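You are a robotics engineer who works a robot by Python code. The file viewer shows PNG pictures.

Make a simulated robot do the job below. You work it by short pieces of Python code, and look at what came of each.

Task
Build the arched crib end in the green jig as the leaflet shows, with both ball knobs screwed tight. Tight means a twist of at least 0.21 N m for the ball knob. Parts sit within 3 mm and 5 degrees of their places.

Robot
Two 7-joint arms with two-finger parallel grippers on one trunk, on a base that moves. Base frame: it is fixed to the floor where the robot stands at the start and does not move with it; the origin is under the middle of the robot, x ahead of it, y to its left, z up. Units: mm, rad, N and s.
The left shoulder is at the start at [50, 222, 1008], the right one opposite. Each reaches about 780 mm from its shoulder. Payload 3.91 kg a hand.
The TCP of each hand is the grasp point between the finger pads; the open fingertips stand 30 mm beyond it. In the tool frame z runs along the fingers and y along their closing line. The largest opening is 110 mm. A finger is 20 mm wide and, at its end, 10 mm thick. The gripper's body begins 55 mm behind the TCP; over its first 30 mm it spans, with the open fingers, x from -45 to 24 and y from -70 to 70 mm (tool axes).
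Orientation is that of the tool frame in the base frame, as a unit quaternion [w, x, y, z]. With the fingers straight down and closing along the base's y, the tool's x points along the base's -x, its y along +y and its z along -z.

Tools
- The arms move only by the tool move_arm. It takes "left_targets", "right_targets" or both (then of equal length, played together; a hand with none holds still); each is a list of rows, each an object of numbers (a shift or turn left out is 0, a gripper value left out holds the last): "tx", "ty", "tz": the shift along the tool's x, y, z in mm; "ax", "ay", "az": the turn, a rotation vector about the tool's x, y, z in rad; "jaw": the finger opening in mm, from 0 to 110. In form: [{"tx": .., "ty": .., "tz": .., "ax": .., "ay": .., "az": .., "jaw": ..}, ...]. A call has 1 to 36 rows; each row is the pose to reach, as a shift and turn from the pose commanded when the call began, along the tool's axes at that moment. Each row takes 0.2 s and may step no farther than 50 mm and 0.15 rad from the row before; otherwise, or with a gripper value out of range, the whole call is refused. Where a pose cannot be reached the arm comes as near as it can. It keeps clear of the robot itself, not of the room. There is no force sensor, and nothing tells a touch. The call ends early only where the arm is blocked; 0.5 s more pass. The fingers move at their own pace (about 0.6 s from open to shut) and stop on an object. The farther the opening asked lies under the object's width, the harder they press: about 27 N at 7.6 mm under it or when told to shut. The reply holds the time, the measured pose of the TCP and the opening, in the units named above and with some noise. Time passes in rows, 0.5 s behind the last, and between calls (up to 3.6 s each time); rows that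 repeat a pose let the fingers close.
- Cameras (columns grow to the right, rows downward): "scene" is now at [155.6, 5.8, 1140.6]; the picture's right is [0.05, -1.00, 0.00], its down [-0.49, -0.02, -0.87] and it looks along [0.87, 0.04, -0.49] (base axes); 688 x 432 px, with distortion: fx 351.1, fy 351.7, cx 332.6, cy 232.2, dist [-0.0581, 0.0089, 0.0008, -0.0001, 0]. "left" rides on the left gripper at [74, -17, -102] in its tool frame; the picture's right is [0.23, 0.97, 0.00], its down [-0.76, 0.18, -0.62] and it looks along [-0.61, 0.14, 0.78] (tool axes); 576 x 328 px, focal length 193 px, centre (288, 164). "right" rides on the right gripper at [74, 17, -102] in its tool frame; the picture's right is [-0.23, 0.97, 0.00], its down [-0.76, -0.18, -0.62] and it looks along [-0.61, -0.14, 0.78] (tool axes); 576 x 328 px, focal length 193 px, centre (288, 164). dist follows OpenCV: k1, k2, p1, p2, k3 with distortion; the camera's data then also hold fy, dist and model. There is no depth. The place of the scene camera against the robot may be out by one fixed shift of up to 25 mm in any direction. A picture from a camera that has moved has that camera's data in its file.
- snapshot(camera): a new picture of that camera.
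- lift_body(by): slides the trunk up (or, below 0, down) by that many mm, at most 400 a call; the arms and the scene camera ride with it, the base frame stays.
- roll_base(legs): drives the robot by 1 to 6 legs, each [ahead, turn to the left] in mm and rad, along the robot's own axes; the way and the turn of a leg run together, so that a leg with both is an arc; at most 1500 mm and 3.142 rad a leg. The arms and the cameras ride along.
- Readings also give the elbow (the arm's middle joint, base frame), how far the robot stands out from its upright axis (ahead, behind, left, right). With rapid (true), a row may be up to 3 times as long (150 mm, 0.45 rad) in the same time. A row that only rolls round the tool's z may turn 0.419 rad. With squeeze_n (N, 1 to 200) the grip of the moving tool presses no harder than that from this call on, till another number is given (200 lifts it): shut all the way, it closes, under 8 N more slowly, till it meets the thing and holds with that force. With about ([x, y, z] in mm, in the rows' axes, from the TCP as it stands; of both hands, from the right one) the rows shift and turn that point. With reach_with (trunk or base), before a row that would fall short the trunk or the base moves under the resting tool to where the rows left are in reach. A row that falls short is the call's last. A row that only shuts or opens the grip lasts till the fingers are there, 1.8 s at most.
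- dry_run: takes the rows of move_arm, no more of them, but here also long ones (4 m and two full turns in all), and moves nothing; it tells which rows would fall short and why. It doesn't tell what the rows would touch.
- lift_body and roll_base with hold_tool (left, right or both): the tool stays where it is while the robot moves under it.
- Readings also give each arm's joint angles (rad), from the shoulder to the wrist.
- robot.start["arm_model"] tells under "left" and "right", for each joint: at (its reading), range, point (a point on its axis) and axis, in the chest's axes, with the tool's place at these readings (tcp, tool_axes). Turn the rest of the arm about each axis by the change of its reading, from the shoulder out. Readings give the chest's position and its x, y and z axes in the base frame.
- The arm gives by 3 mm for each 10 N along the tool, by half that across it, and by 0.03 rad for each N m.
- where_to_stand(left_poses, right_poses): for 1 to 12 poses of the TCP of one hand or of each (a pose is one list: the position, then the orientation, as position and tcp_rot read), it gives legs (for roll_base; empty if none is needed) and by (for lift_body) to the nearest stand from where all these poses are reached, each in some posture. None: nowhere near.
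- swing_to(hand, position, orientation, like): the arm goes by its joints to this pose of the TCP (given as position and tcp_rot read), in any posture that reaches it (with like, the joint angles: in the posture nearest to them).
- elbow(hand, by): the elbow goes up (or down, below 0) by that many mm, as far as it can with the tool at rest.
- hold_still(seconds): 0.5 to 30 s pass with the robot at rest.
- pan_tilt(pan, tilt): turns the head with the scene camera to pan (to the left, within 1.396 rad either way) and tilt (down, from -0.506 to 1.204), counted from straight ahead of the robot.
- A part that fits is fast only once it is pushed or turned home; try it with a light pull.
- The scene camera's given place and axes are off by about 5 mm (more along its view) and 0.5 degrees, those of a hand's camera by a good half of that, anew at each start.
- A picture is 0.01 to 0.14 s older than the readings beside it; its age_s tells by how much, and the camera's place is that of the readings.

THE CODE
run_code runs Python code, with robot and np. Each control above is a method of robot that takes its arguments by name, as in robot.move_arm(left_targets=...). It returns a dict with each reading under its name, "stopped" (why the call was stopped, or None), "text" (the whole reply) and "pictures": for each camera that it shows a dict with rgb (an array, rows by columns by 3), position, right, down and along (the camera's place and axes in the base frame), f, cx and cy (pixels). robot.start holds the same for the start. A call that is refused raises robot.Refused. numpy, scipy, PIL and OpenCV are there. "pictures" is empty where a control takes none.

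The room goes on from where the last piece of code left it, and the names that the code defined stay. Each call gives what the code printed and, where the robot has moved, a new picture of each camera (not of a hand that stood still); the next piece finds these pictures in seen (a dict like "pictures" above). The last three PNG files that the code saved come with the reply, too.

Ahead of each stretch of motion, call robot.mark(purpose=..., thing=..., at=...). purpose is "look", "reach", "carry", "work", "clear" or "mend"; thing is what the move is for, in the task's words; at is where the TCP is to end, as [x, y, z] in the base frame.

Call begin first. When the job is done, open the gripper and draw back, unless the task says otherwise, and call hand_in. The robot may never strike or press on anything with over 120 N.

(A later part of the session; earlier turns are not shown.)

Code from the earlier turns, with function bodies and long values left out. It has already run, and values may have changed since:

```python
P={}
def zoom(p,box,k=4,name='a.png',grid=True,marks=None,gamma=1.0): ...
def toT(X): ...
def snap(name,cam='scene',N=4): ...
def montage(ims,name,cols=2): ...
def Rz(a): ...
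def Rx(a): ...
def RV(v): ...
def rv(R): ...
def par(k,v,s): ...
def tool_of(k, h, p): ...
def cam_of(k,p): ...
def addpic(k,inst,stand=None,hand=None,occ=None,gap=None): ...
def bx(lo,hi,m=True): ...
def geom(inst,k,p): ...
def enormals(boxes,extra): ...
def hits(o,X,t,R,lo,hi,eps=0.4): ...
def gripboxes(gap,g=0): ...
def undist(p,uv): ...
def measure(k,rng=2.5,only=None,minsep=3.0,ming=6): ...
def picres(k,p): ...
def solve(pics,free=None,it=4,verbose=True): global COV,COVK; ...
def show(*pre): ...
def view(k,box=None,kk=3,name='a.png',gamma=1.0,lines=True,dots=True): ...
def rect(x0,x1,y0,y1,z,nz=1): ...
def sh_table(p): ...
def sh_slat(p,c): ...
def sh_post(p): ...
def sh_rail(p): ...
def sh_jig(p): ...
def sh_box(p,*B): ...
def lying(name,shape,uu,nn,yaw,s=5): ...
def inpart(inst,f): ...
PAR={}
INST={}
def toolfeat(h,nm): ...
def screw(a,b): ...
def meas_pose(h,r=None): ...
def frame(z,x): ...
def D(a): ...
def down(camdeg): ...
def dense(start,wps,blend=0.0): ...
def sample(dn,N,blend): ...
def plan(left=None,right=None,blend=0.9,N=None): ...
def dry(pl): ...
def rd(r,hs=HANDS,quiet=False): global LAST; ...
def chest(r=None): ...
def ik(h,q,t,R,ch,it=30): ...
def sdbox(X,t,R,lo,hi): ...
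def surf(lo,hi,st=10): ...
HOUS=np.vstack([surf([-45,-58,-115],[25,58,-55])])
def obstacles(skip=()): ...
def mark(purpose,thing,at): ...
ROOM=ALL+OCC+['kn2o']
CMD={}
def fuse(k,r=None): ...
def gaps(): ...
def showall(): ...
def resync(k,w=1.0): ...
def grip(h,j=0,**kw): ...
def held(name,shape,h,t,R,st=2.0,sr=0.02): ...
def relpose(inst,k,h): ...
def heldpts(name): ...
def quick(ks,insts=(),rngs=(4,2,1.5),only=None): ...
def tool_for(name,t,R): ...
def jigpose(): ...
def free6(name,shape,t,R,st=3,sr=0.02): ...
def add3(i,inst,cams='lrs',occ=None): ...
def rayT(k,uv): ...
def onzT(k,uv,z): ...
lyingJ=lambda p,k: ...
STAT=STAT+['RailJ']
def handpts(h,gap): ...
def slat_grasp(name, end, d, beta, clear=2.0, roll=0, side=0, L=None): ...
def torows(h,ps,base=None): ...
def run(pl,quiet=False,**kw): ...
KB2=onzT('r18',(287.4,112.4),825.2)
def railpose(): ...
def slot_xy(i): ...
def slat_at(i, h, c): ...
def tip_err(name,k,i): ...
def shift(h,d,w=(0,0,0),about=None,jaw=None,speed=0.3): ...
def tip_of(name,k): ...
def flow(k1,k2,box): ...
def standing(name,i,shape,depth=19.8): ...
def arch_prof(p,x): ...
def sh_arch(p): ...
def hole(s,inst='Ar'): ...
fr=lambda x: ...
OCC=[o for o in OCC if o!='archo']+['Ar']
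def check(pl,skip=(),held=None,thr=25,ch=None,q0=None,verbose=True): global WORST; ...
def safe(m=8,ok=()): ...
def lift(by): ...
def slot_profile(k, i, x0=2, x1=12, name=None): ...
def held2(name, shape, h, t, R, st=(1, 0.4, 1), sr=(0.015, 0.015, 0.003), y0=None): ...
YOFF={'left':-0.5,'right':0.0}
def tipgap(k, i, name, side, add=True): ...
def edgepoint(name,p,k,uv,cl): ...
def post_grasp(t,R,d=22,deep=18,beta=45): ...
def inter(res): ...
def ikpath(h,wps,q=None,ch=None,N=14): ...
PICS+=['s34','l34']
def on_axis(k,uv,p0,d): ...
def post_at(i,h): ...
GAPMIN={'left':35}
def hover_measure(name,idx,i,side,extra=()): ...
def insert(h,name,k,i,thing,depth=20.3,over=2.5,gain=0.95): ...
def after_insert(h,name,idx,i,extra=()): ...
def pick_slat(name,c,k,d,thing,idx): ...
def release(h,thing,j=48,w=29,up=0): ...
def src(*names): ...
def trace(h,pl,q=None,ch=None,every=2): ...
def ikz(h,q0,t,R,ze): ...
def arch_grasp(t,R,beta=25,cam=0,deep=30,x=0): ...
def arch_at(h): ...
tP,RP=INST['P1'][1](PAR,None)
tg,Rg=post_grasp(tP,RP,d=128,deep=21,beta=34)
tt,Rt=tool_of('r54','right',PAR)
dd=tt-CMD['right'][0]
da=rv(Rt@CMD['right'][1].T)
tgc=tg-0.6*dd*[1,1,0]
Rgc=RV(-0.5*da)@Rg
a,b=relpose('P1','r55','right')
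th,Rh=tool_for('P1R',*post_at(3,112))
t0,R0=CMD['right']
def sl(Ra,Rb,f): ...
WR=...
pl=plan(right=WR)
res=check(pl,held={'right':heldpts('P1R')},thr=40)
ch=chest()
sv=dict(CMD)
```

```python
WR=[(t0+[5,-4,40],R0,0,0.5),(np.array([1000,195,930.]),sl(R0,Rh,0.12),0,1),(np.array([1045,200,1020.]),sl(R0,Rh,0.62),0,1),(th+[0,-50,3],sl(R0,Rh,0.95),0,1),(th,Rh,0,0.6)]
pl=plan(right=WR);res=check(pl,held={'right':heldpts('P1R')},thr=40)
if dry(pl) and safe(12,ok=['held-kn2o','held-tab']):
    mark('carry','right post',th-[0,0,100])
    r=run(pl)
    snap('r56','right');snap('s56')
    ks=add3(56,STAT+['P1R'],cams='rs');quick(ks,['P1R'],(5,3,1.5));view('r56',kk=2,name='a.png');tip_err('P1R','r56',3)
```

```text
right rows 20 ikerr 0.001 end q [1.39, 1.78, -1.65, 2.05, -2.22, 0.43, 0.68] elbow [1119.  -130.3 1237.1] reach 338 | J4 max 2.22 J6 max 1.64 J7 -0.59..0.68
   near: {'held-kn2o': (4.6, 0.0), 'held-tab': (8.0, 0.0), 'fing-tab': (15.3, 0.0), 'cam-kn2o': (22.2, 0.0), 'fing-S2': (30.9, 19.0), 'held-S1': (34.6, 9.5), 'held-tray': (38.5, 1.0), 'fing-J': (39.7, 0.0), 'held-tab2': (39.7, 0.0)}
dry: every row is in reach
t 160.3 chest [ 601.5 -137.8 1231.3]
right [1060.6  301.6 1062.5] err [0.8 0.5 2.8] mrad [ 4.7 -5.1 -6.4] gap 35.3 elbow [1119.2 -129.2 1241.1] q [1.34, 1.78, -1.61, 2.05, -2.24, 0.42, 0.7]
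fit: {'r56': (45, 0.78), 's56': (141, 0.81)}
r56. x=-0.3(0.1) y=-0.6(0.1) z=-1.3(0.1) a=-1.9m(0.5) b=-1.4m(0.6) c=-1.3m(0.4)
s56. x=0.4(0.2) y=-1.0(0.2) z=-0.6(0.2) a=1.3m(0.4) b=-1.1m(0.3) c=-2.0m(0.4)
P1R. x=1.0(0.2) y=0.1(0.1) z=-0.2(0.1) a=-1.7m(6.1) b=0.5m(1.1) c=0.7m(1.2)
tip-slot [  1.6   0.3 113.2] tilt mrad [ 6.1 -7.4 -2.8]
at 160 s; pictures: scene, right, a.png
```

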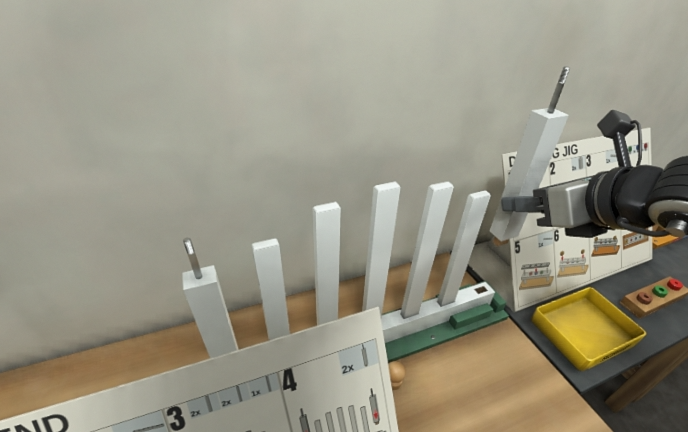

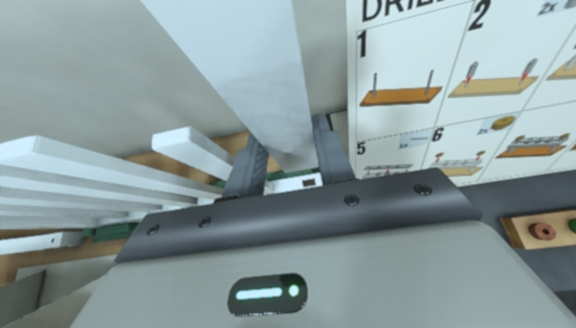

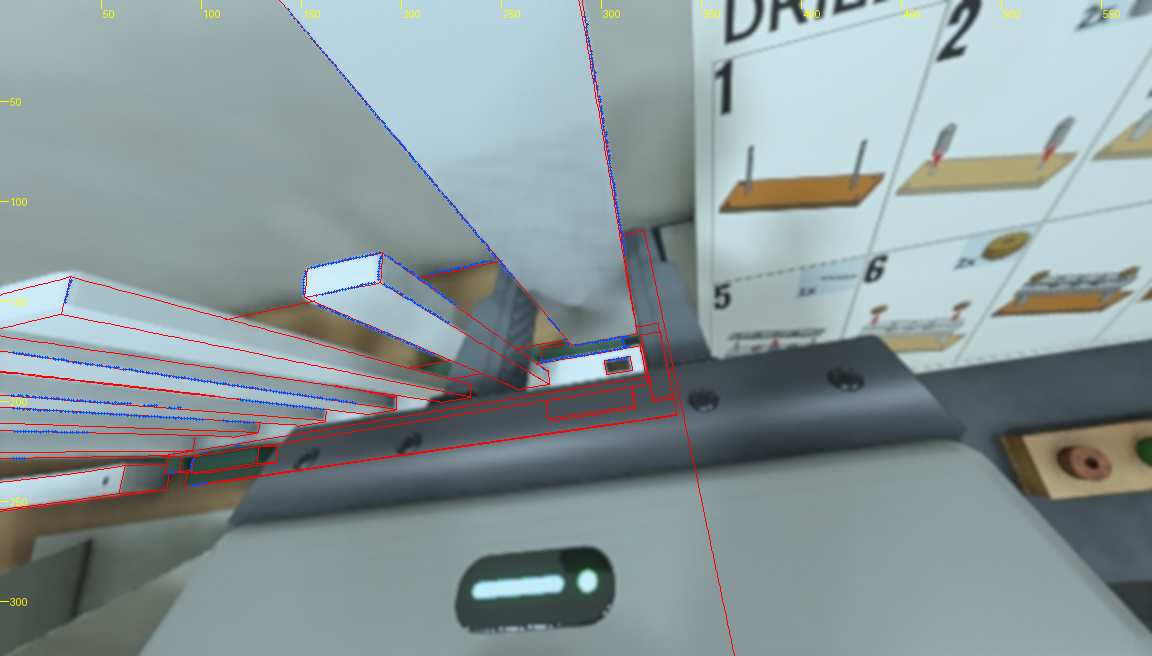

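```python
print(LAST['text'])
print(robot.start['text'][:3000])
zoom('l54',(380,0,576,200),k=5,name='a.png',gamma=0.6)
print([k for k in P if k[0]=='l'])
```

```text
t: 160.3
left_position: [787.9, 34.5, 1065.7]
left_tcp_rot: [0.149, 0.829, -0.471, 0.263]
left_finger_gap: 55.8
left_joint angles: [1.393, 1.33, -1.386, 1.571, -1.014, 1.438, -1.36]
left_elbow: [461.6, 27.3, 1216.7]
right_position: [1207.9, -655.1, 1062.5]
right_tcp_rot: [-0.122, 0.85, 0.233, 0.456]
right_finger_gap: 35.3
right_joint angles: [1.344, 1.777, -1.606, 2.051, -2.244, 0.422, 0.703]
right_elbow: [865.7, -923.4, 1241.1]
right joints allow a turn about the tool's z of: [2.443, -4.538]
trunk travel left (down, up): [-473.0, 9.0]
robot x, y, heading: [596.9, -479.2, 0.525]
stands out: [481.0, 293.0, 561.0, 573.0]
chest position: [596.7, -481.0, 1231.3]
chest axes: [[0.864, 0.5034, -0.0001], [-0.5034, 0.864, 0.0001], [0.0001, -0.0001, 1.0]]
head pan, tilt: [-0.351, 0.682]
t: 0.0
left_position: [368.6, 165.4, 1012.3]
left_tcp_rot: [0.0, -0.001, 1.0, 0.0]
left_finger_gap: 109.9
left_joint angles: [1.909, 0.749, -1.309, 1.881, -1.159, 1.946, -1.894]
left_elbow: [265.7, 408.7, 1089.6]
right_position: [360.3, -181.8, 1051.3]
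right_tcp_rot: [-0.001, 0.0, 1.0, 0.0]
right_finger_gap: 110.1
right_joint angles: [2.016, 0.771, -1.314, 1.824, -1.077, 2.011, -1.934]
right_elbow: [253.3, -415.3, 1111.4]
trunk travel left (down, up): [-250.0, 232.0]
robot x, y, heading: [0.2, 4.0, 0.002]
stands out: [413.0, 293.0, 476.0, 483.0]
chest position: [0.1, -1.2, 1008.0]
chest axes: [[1.0, 0.0, 0.0], [0.0, 1.0, 0.0], [0.0, 0.0, 1.0]]
head pan, tilt: [0.051, 0.51]
['l0', 'l5', 'l6', 'l8', 'l9', 'l10', 'l11', 'l12', 'l13', 'l14', 'l15', 'l16', 'l17', 'l18', 'l20', 'l21', 'l22', 'l23', 'l24', 'l25', 'l26', 'l27', 'l28', 'l29', 'l30', 'l31', 'l32', 'l33', 'l34', 'l35', 'l36', 'l38', 'l40', 'l42', 'l44', 'l46', 'l48', 'l49', 'l50', 'l51', 'l52', 'l53', 'l54']
at 160 s; pictures: a.png
```

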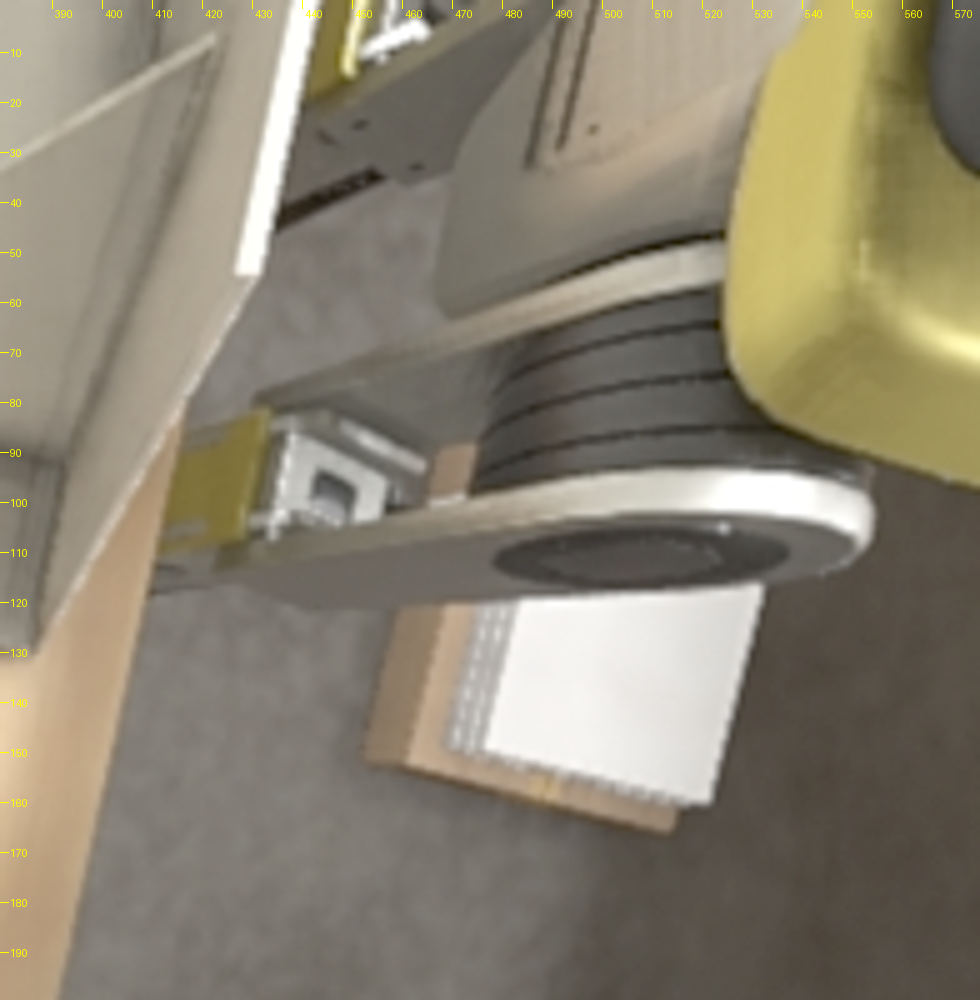

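```python
for k in P:
    if k[0]=='s' and k[1:].isdigit():
        try: print(k,np.round(toT(np.array(P[k]['position']))),end='; ')
        except Exception as e: print(k,e)
print()
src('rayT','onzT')
o,dv=rayT('l54',(508,111)) if True else None
print(o,dv,'hip outer face at n=-137:',o+dv*(-137-o[1])/dv[1])
for px in ((525,60),(545,88),(467,60),(430,80),(420,112),(412,85)):
    o,dv=rayT('l54',px);print(px,[np.round(o+dv*(u-o[0])/dv[0]) for u in (430,470,510)])
```

```text
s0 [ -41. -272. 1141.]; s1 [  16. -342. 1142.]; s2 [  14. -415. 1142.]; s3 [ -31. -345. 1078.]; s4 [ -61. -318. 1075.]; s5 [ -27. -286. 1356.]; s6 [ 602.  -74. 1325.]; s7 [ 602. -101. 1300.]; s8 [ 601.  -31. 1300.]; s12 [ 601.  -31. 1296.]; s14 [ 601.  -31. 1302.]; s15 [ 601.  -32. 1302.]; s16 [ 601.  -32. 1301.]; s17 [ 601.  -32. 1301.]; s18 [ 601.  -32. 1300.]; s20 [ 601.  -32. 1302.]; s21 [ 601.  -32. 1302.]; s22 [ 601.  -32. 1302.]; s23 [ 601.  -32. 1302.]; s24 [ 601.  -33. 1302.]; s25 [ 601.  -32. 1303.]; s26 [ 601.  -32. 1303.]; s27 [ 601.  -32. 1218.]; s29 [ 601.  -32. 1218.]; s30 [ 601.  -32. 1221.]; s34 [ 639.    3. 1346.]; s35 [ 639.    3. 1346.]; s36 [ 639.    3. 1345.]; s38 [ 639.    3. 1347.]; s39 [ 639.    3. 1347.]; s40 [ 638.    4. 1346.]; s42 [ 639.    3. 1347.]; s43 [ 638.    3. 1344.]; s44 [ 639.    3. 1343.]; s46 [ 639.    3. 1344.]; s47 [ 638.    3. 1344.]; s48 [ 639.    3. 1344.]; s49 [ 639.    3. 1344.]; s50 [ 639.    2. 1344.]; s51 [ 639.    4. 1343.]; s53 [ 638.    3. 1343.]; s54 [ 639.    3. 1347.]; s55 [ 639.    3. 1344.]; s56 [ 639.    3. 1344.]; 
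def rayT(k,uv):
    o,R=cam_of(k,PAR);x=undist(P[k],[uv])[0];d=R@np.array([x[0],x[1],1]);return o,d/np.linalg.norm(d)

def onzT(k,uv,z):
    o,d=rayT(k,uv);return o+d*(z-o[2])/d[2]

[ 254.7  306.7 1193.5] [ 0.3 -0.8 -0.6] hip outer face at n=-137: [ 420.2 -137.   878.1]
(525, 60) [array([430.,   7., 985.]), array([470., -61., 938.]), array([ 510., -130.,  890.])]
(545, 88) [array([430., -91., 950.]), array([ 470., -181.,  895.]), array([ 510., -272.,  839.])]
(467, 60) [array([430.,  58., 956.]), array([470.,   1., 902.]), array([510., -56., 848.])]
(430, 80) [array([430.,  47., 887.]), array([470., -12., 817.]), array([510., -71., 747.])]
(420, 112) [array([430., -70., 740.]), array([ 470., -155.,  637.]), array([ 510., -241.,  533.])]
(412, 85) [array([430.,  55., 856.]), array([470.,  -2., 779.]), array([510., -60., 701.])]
at 160 s; pictures: none, as the robot has not moved
```

```python
mark('carry','right post',CMD['right'][0]-[0,0,100])
r=lift(-85)
e,a=tip_err('P1R','r56',3)
tip=tip_of('P1R','r56')-[0,0,85]
W=[shift('right',[-0.9*e[0],-0.9*e[1],-(e[2]-85-13)],-0.8*a/1000,tip,speed=0.3)]
pl=plan(right=W);res=check(pl,held={'right':heldpts('P1R')},thr=30)
if safe(8):
    r=run(pl)
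    for c,h in (('l','left'),('r','right'),('s','scene')): snap(c+'57',h)
    ks=add3(57,STAT+['P1R','Ar'],occ=[o for o in OCC if o!='Ar']);quick(ks,['P1R','Ar'],(4,2,1.5));view('r57',(150,50,420,220),kk=4,name='a.png');tip_err('P1R','r57',3);view('s57',(380,60,620,360),kk=3,name='b.png')
```

```text
t 161.8 chest [ 601.9 -138.1 1146.8]
left [254.4 289.5 981.9] err [ 1.9  0.8 -0.1] mrad [ 0.7 -3.1 -0.6] gap 55.8 elbow [  95.4    4.8 1133.6] q [1.38, 1.33, -1.37, 1.57, -1.02, 1.44, -1.36]
right [1061.1  300.9  976.4] err [ 1.2 -0.2  1.7] mrad [ 6.8 -7.6 -2.8] gap 35.3 elbow [1119.5 -130.5 1153.5] q [1.38, 1.78, -1.64, 2.05, -2.24, 0.43, 0.69]
tip-slot [  1.6   0.3 113.2] tilt mrad [ 6.1 -7.4 -2.8]
right rows 3 ikerr 0.000 end q [1.38, 1.76, -1.69, 2.03, -2.3, 0.39, 0.75] elbow [1120.2 -125.3 1151.5] reach 342 | J4 max 2.05 J6 max 0.42 J7 0.70..0.75
   near: {'held-RailJ': (10.7, 2.0)}
t 162.7 chest [ 601.9 -138.  1146.8]
right [1059.3  303.1  959.4] err [ 0.3  1.8 -0.2] mrad [ 1.  -1.4 -4.7] gap 35.3 elbow [1117.4 -124.8 1148.9] q [1.38, 1.76, -1.68, 2.03, -2.3, 0.39, 0.75]
fit: {'l57': (44, 1.01), 'r57': (68, 0.84), 's57': (147, 0.92)}
l57. x=-0.4(0.5) y=1.0(0.3) z=-0.4(0.3) a=-0.1m(0.8) b=1.5m(0.9) c=0.1m(0.8)
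r57. x=-0.8(0.1) y=1.0(0.1) z=-2.3(0.2) a=0.6m(0.6) b=-1.3m(0.5) c=-0.8m(0.4)
s57. x=0.6(0.2) y=-0.6(0.2) z=-0.5(0.2) a=0.2m(0.4) b=-1.0m(0.2) c=-1.7m(0.4)
P1R. x=-0.3(0.3) y=0.3(0.1) z=0.4(0.1) a=6.9m(6.2) b=0.2m(1.1) c=-0.5m(1.1)
Ar. u=271.2(0.7) n=289.5(0.2) yaw=9.1m(0.9)
tip-slot [-1.  -0.2 12.2] tilt mrad [-2.3  4.  -8.9]
at 163 s; pictures: scene, right, left, a.png, b.png
```

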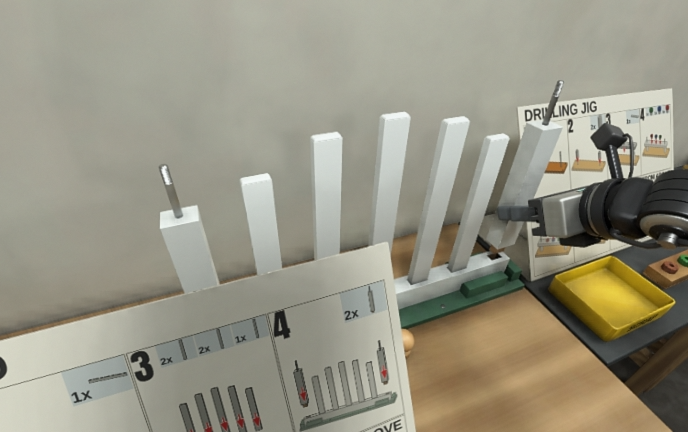

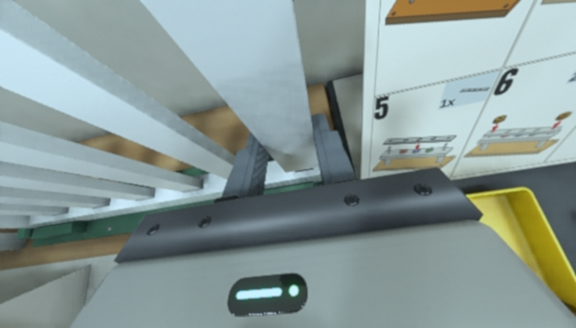

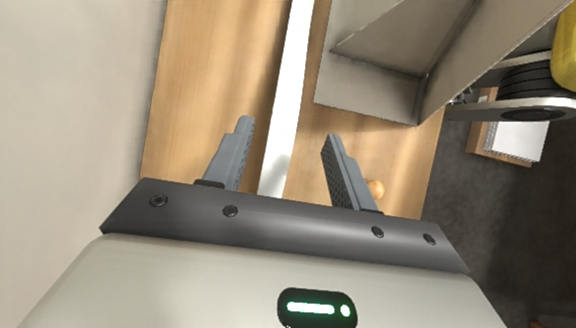

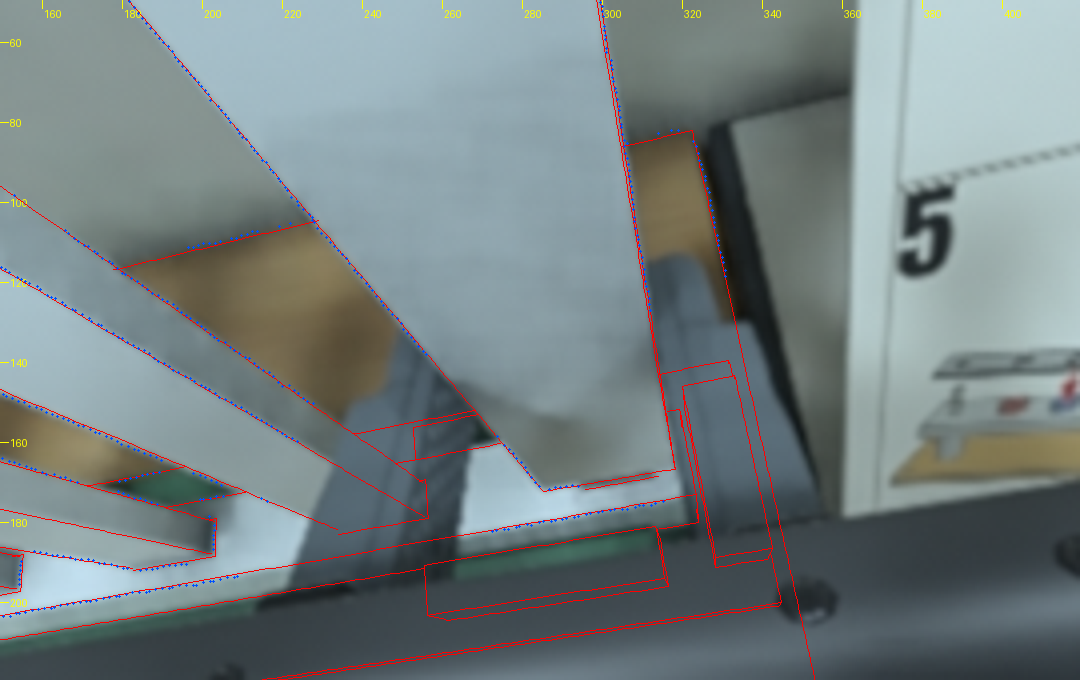

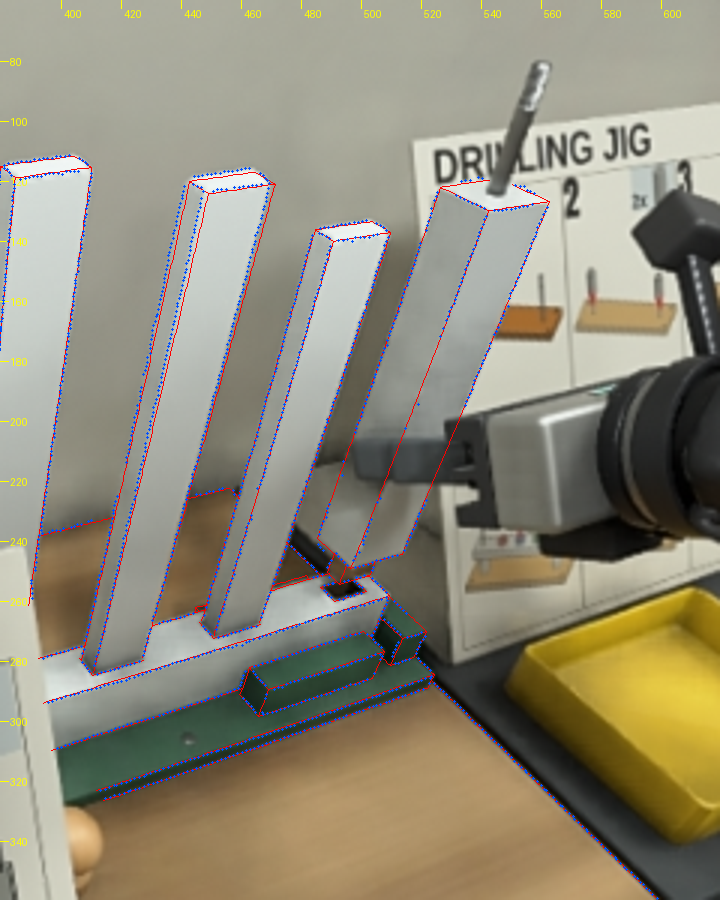

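```python
ok=insert('right','P1R','r57',3,'right post',depth=20.3,over=3.0)
print(ok)
after_insert('right','P1R',58,3)
view('s58' if 's58' in PICS else 'r58',kk=2,name='a.png');zoom('s58',(420,180,580,320),k=6,name='b.png')
```

```text
tip-slot [-1.  -0.2 12.2] tilt mrad [-2.3  4.  -8.9]
right [1060.8  302.3  941.4] err [1.  0.9 1. ] mrad [5.7 1.6 3. ] gap 35.3
right [1059.3  300.8  928.4] err [-0.5 -0.5  4.3] mrad [ 8.2 -2.7  0.7] gap 35.3
True
fit: {'r58': (54, 1.13)}
r58. x=-1.2(0.1) y=-0.4(0.1) z=-1.9(0.2) a=-0.9m(0.7) b=-1.8m(0.6) c=-1.8m(0.4)
tip-slot [ -0.6  -0.  -19.7] tilt mrad [5.5 0.9 2.9]
at 165 s; pictures: scene, right, a.png, b.png
```

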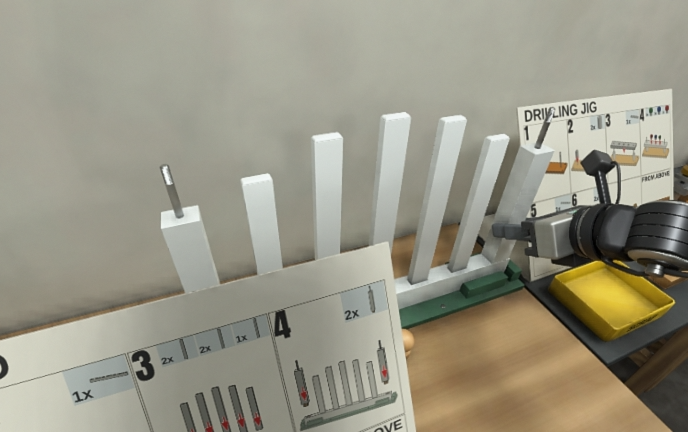

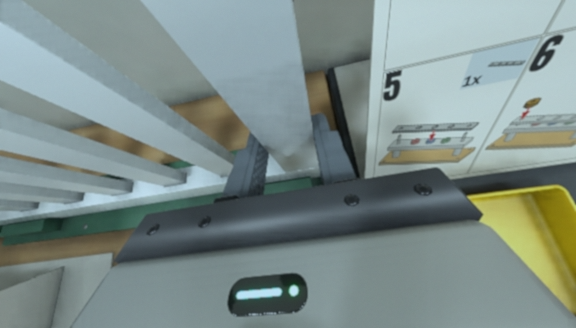

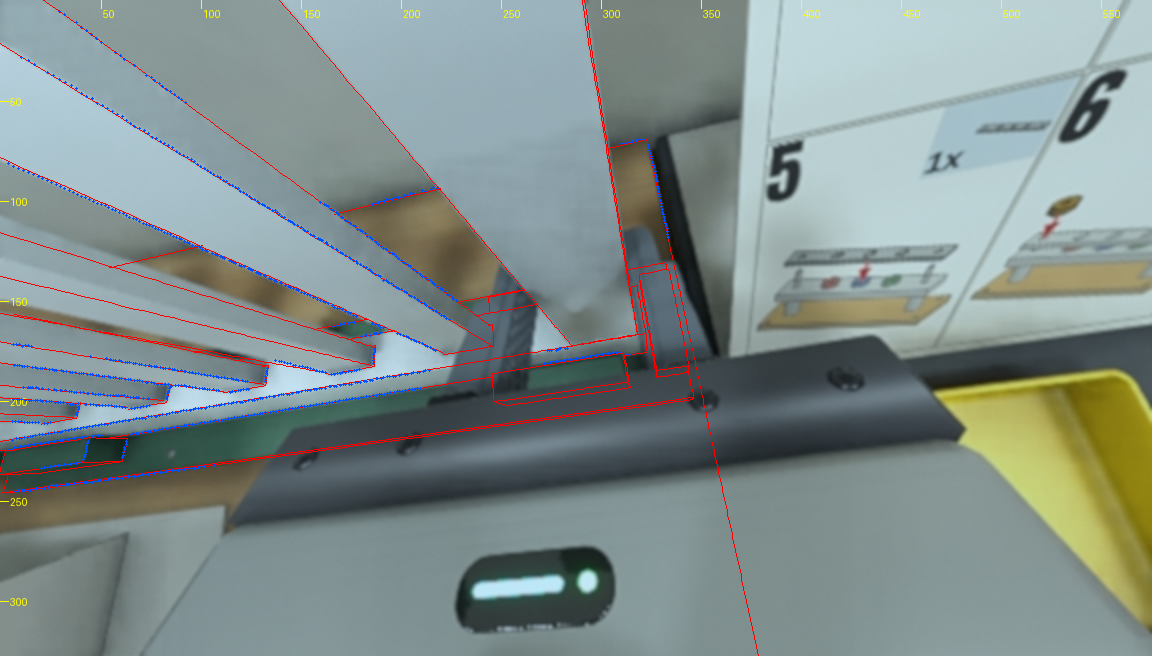

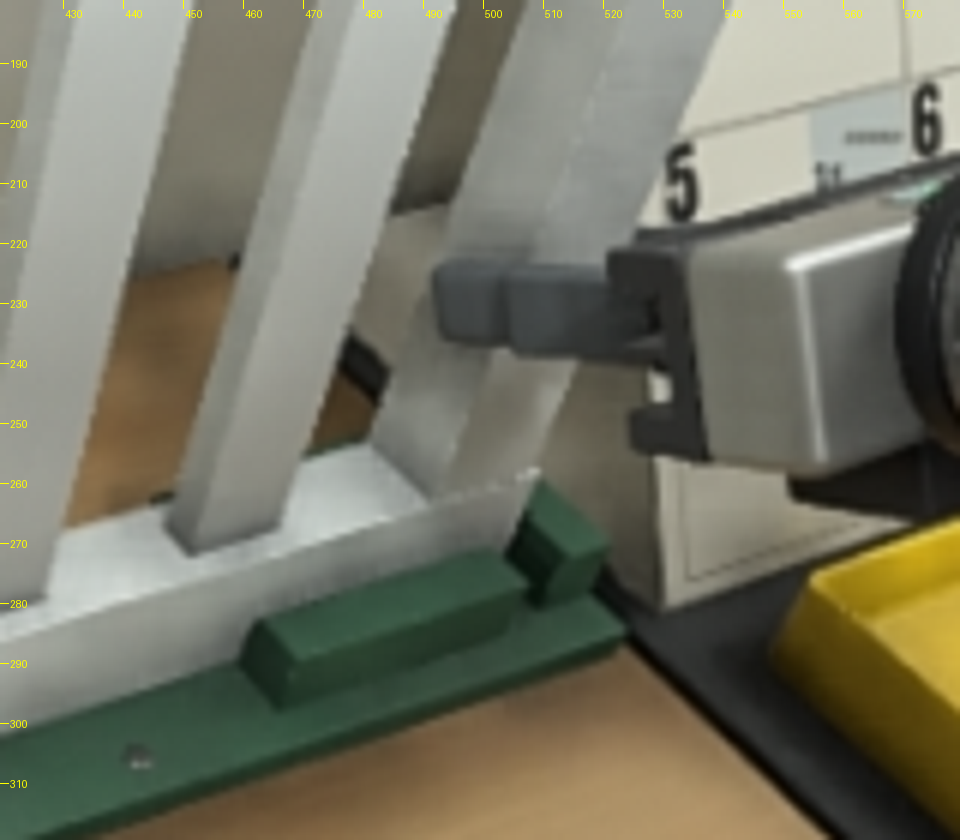

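```python
r=release('right','right post',j=54,w=36,up=3.0)
GAPMIN['right']=0
standing('PR',3,('post',));STAT.append('PR');ROOM.append('PR')
show('S1.')
for c,h in (('r','right'),('s','scene')): snap(c+'59',h)
ks=add3(59,STAT,cams='rs')
UP=['Sm2','Sm1','S0','S1','S2','PL','PR']
quick(ks,UP,(6,4,2,1.5));view('s59',(140,60,620,360),kk=3,name='a.png');view('r59',(0,0,400,260),kk=3,name='b.png')
```

```text
right [1060.8  302.3  929.3] err [1.  1.  2.2] mrad [ 6.3 -3.2  2.6] gap 53.6
S1. x=0.1(nan) y=0.6(nan) z=0.2(nan) a=33.0m(nan) b=-1.5m(nan) c=1.7m(nan)
fit: {'r59': (69, 0.61), 's59': (133, 0.5)}
r59. x=-1.0(0.2) y=1.1(0.1) z=-1.5(0.2) a=-0.7m(0.8) b=-1.1m(0.6) c=-0.5m(0.5)
s59. x=0.5(0.4) y=0.2(0.4) z=0.1(0.4) a=-1.9m(0.7) b=-0.9m(0.6) c=-1.0m(0.6)
Sm2. x=0.0(0.4) y=-0.2(0.3) z=0.1(0.6) a=7.6m(4.9) b=0.8m(2.3) c=6.0m(15.3)
Sm1. x=-0.0(0.3) y=0.3(0.3) z=-0.1(0.4) a=0.7m(4.1) b=-1.2m(2.0) c=10.7m(6.9)
S0. x=0.3(0.3) y=-0.0(0.2) z=-0.0(0.3) a=1.3m(2.2) b=-1.6m(1.9) c=5.7m(4.6)
S1. x=0.1(0.2) y=0.2(0.2) z=0.3(0.2) a=-0.7m(1.5) b=-1.2m(1.6) c=4.7m(3.8)
S2. x=0.1(0.2) y=0.1(0.2) z=0.2(0.2) a=-0.5m(1.2) b=-1.0m(1.4) c=-2.5m(3.0)
PL. x=0.1(0.4) y=0.2(0.5) z=1.0(0.5) a=7.1m(3.9) b=2.7m(2.5) c=-2.5m(8.8)
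PR. x=-0.4(0.2) y=-0.1(0.3) z=0.4(0.2) a=-0.5m(1.8) b=0.0m(1.5) c=-10.7m(7.8)
at 168 s; pictures: scene, right, a.png, b.png
```

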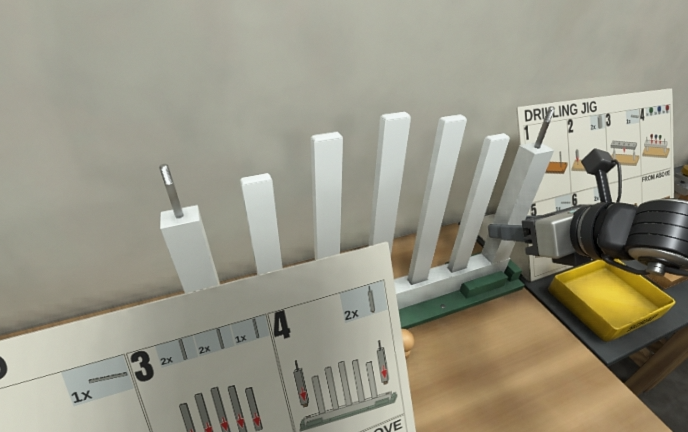

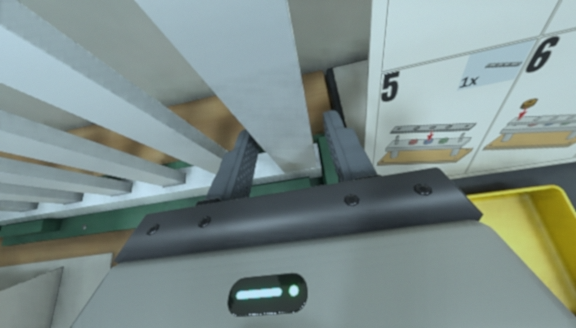

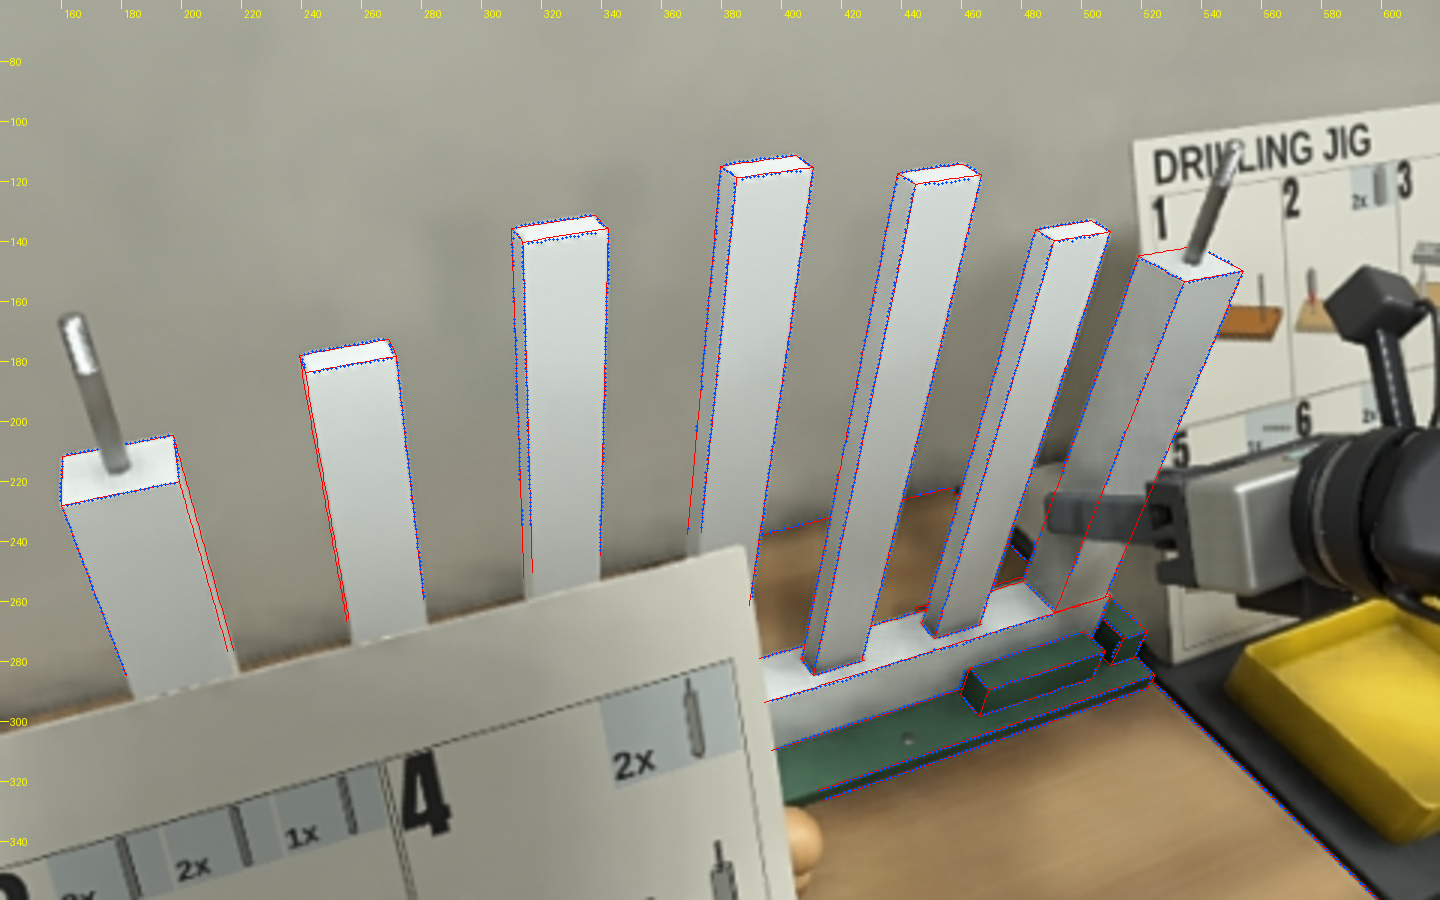

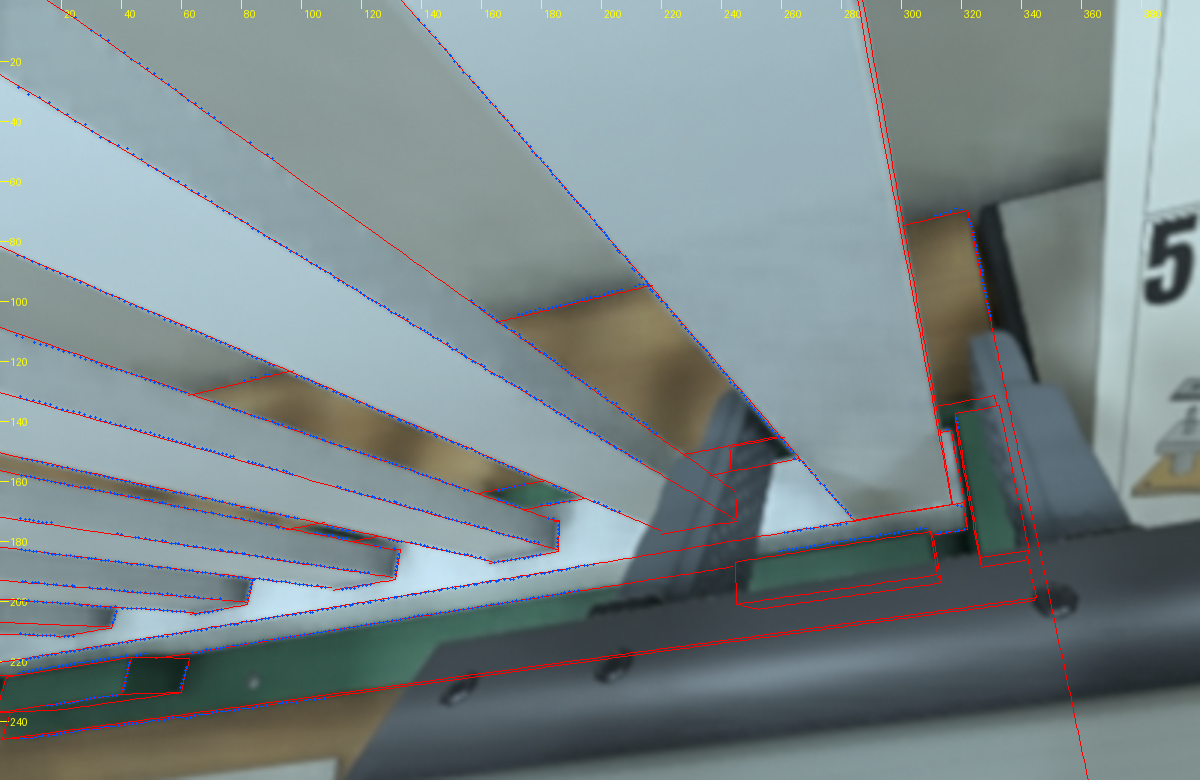

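```python
for nme in UP:
    par(nme+'.a',0,0.0012);par(nme+'.b',0,0.0012)
show('PL.','Sm2.')
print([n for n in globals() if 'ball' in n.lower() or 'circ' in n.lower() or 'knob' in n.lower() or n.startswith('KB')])
ims=[zoom('s56',(375,350,425,400),k=10,name=None),zoom('s59',(385,320,435,370),k=10,name=None)];montage(ims,'a.png')
print(HOUS.min(0),HOUS.max(0))
t0,R0=CMD['right']
for cam in (-90,-80,-100):
  for sgn in (1,-1):
    Rk=down(cam);Rv=down(90)
    ang=(D(cam)-D(90))%(2*np.pi) if sgn>0 else -((D(90)-D(cam))%(2*np.pi))
    def Rf(f,g): return Rz(ang*g)@sl(R0,Rv,f)
    wps=[(t0+[0,-45,10],R0,54,0.6),(np.array([1030,190,960.]),Rf(0.6,0.1),54,1),(np.array([980,170,950.]),Rf(1,0.45),54,1),(np.array([900,200,930.]),Rf(1,0.85),54,1),(np.array([842,240,900.]),Rk,54,1),(np.array([842,247,837.]),Rk,54,1)]
    print(cam,sgn);res=check(plan(right=wps),thr=30)
```

```text
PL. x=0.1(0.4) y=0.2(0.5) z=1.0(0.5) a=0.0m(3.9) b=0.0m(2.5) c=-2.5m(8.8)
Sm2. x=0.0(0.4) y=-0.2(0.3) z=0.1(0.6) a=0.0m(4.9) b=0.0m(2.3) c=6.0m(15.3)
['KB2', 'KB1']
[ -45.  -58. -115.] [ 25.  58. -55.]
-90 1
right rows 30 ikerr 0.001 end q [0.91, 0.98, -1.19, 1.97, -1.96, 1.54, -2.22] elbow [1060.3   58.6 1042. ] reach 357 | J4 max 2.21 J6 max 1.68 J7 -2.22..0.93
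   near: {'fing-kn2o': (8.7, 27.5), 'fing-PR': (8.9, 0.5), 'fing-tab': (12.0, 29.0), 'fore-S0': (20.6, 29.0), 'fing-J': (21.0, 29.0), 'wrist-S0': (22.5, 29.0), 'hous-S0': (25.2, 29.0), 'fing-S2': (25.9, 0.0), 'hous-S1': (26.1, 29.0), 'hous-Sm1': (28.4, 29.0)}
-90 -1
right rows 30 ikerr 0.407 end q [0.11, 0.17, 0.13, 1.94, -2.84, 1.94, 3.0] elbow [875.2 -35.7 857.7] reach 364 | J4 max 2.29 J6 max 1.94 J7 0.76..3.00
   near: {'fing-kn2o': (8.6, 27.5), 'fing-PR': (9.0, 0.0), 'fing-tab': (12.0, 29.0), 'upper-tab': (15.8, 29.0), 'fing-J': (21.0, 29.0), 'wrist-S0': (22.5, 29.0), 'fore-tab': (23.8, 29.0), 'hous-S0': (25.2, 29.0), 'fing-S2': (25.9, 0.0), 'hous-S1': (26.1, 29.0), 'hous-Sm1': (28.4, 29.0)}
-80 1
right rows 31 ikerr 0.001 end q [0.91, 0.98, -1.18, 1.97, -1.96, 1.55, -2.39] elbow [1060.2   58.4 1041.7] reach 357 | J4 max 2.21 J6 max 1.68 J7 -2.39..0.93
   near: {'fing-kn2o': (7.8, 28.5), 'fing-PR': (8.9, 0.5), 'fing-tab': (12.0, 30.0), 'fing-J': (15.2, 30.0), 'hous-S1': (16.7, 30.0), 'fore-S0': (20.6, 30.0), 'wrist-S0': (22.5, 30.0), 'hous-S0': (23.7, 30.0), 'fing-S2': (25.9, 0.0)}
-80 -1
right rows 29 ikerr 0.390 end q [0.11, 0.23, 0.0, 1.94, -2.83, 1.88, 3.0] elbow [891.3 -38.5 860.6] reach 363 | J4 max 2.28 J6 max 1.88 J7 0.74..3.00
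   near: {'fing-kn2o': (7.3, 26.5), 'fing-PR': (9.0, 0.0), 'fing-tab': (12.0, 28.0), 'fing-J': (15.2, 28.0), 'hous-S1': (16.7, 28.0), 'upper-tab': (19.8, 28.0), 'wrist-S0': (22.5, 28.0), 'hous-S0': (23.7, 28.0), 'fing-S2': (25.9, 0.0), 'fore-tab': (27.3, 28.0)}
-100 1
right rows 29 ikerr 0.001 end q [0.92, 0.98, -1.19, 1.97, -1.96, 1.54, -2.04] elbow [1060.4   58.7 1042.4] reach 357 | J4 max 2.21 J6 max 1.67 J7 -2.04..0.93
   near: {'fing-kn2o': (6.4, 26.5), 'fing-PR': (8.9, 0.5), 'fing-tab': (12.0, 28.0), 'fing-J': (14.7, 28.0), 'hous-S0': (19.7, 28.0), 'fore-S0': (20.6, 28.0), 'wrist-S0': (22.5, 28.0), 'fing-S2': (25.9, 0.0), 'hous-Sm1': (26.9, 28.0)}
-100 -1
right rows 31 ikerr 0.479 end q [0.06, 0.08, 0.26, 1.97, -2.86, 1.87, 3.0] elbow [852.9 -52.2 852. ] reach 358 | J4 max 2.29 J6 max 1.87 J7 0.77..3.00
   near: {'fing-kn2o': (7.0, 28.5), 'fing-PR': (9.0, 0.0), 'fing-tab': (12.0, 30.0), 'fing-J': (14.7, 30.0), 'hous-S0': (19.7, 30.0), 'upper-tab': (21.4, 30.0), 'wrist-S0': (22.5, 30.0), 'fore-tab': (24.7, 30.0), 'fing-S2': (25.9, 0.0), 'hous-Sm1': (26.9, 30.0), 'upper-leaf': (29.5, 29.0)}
at 168 s; pictures: a.png
```

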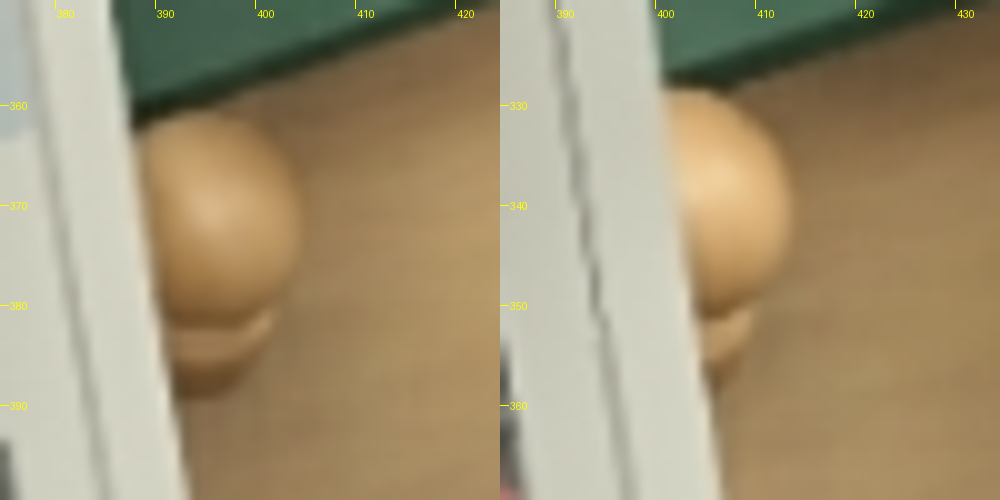

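```python
K2=onzT('s56',(395,371.2),826);print(K2,KB2)
tA,RA=INST['Ar'][1](PAR,None);tA=tA+[-0.8,-0.2,0]
tgA,RgA=arch_grasp(tA,RA,35,0,deep=31)
tt,Rt=tool_of('l57','left',PAR);dd=tt-CMD['left'][0];print(dd)
Rk=down(-90);Rv=down(90)
def Rf(f,g): return Rz(np.pi*g)@sl(R0,Rv,f)
hk=np.array([K2[0],K2[1]-4,895.])
WR=[(t0+[0,-30,6],R0,54,0.5),(t0+[0,-58,14],R0,54,1),(np.array([1030,185,960.]),Rf(0.6,0.1),54,1),(np.array([980,170,950.]),Rf(1,0.45),54,1),(np.array([900,200,925.]),Rf(1,0.85),54,1),(hk,Rk,54,1)]
WL=[(tgA-0.5*dd*[1,1,0],RgA,52,0.4)]
pl=plan(left=WL,right=WR);res=check(pl,thr=30);inter(res)
if dry(pl) and safe(8):
    mark('reach','arch (right hand goes to ball knob 2)',tgA)
    r=run(pl)
    for c,h in (('l','left'),('r','right'),('s','scene')): snap(c+'60',h)
    ks=add3(60,STAT+['Ar'],occ=[o for o in OCC if o!='Ar']);quick(ks,['Ar'],(4,2,1.5));view('r60',kk=2,name='a.png');view('l60',kk=2,name='b.png')
```

```text
[841.3 246.6 826. ] [648.2 444.3 825.2]
[-0.1 -0.6 -2. ]
left rows 29 ikerr 0.000 end q [1.22, 1.28, -1.46, 1.51, -1.03, 1.25, -1.51] elbow [  99.2   11.1 1113. ] reach 454 | J4 max 1.57 J6 max 1.44 J7 -1.51..-1.36
   near: {'fing-Ar': (11.9, 28.0)}
right rows 29 ikerr 0.001 end q [0.93, 0.99, -1.03, 2.05, -1.87, 1.72, -2.19] elbow [1062.1   60.3 1048.9] reach 338 | J4 max 2.21 J6 max 1.72 J7 -2.19..0.93
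   near: {'fing-PR': (8.9, 0.0), 'fing-kn2o': (23.2, 28.0), 'fore-S0': (24.9, 28.0), 'fing-S2': (25.9, 0.0), 'wrist-S0': (26.8, 28.0), 'hous-S0': (29.6, 28.0)}
between the arms: (1000000000.0,)
dry: every row is in reach
t 173.8 chest [ 601.8 -137.9 1145.1]
left [254.5 289.1 888.7] err [ 1.2 -0.3 -2.3] mrad [-3.1 -5.4 -0.6] gap 53.3 elbow [ 101.8   11.6 1109.6] q [1.2, 1.28, -1.43, 1.51, -1.03, 1.25, -1.5]
right [841.1 244.9 896. ] err [-0.2  2.3  1. ] mrad [-3.5 -5.3 -1.5] gap 53.6 elbow [1061.7   65.5 1052. ] q [0.97, 0.99, -1.06, 2.05, -1.86, 1.71, -2.18]
fit: {'l60': (37, 0.3), 'r60': (68, 1.12), 's60': (70, 1.08)}
l60. x=0.2(0.5) y=0.1(0.2) z=0.9(0.1) a=-0.7m(0.7) b=-0.6m(0.8) c=1.0m(0.8)
r60. x=-0.7(0.2) y=0.2(0.1) z=-2.4(0.1) a=-1.7m(0.6) b=1.1m(0.4) c=-0.2m(0.4)
s60. x=0.8(0.2) y=-0.2(0.2) z=1.0(0.2) a=-1.6m(0.6) b=0.5m(0.3) c=-0.6m(0.5)
Ar. u=270.8(0.8) n=288.9(0.3) yaw=9.4m(1.2)
at 174 s; pictures: scene, right, left, a.png, b.png
```

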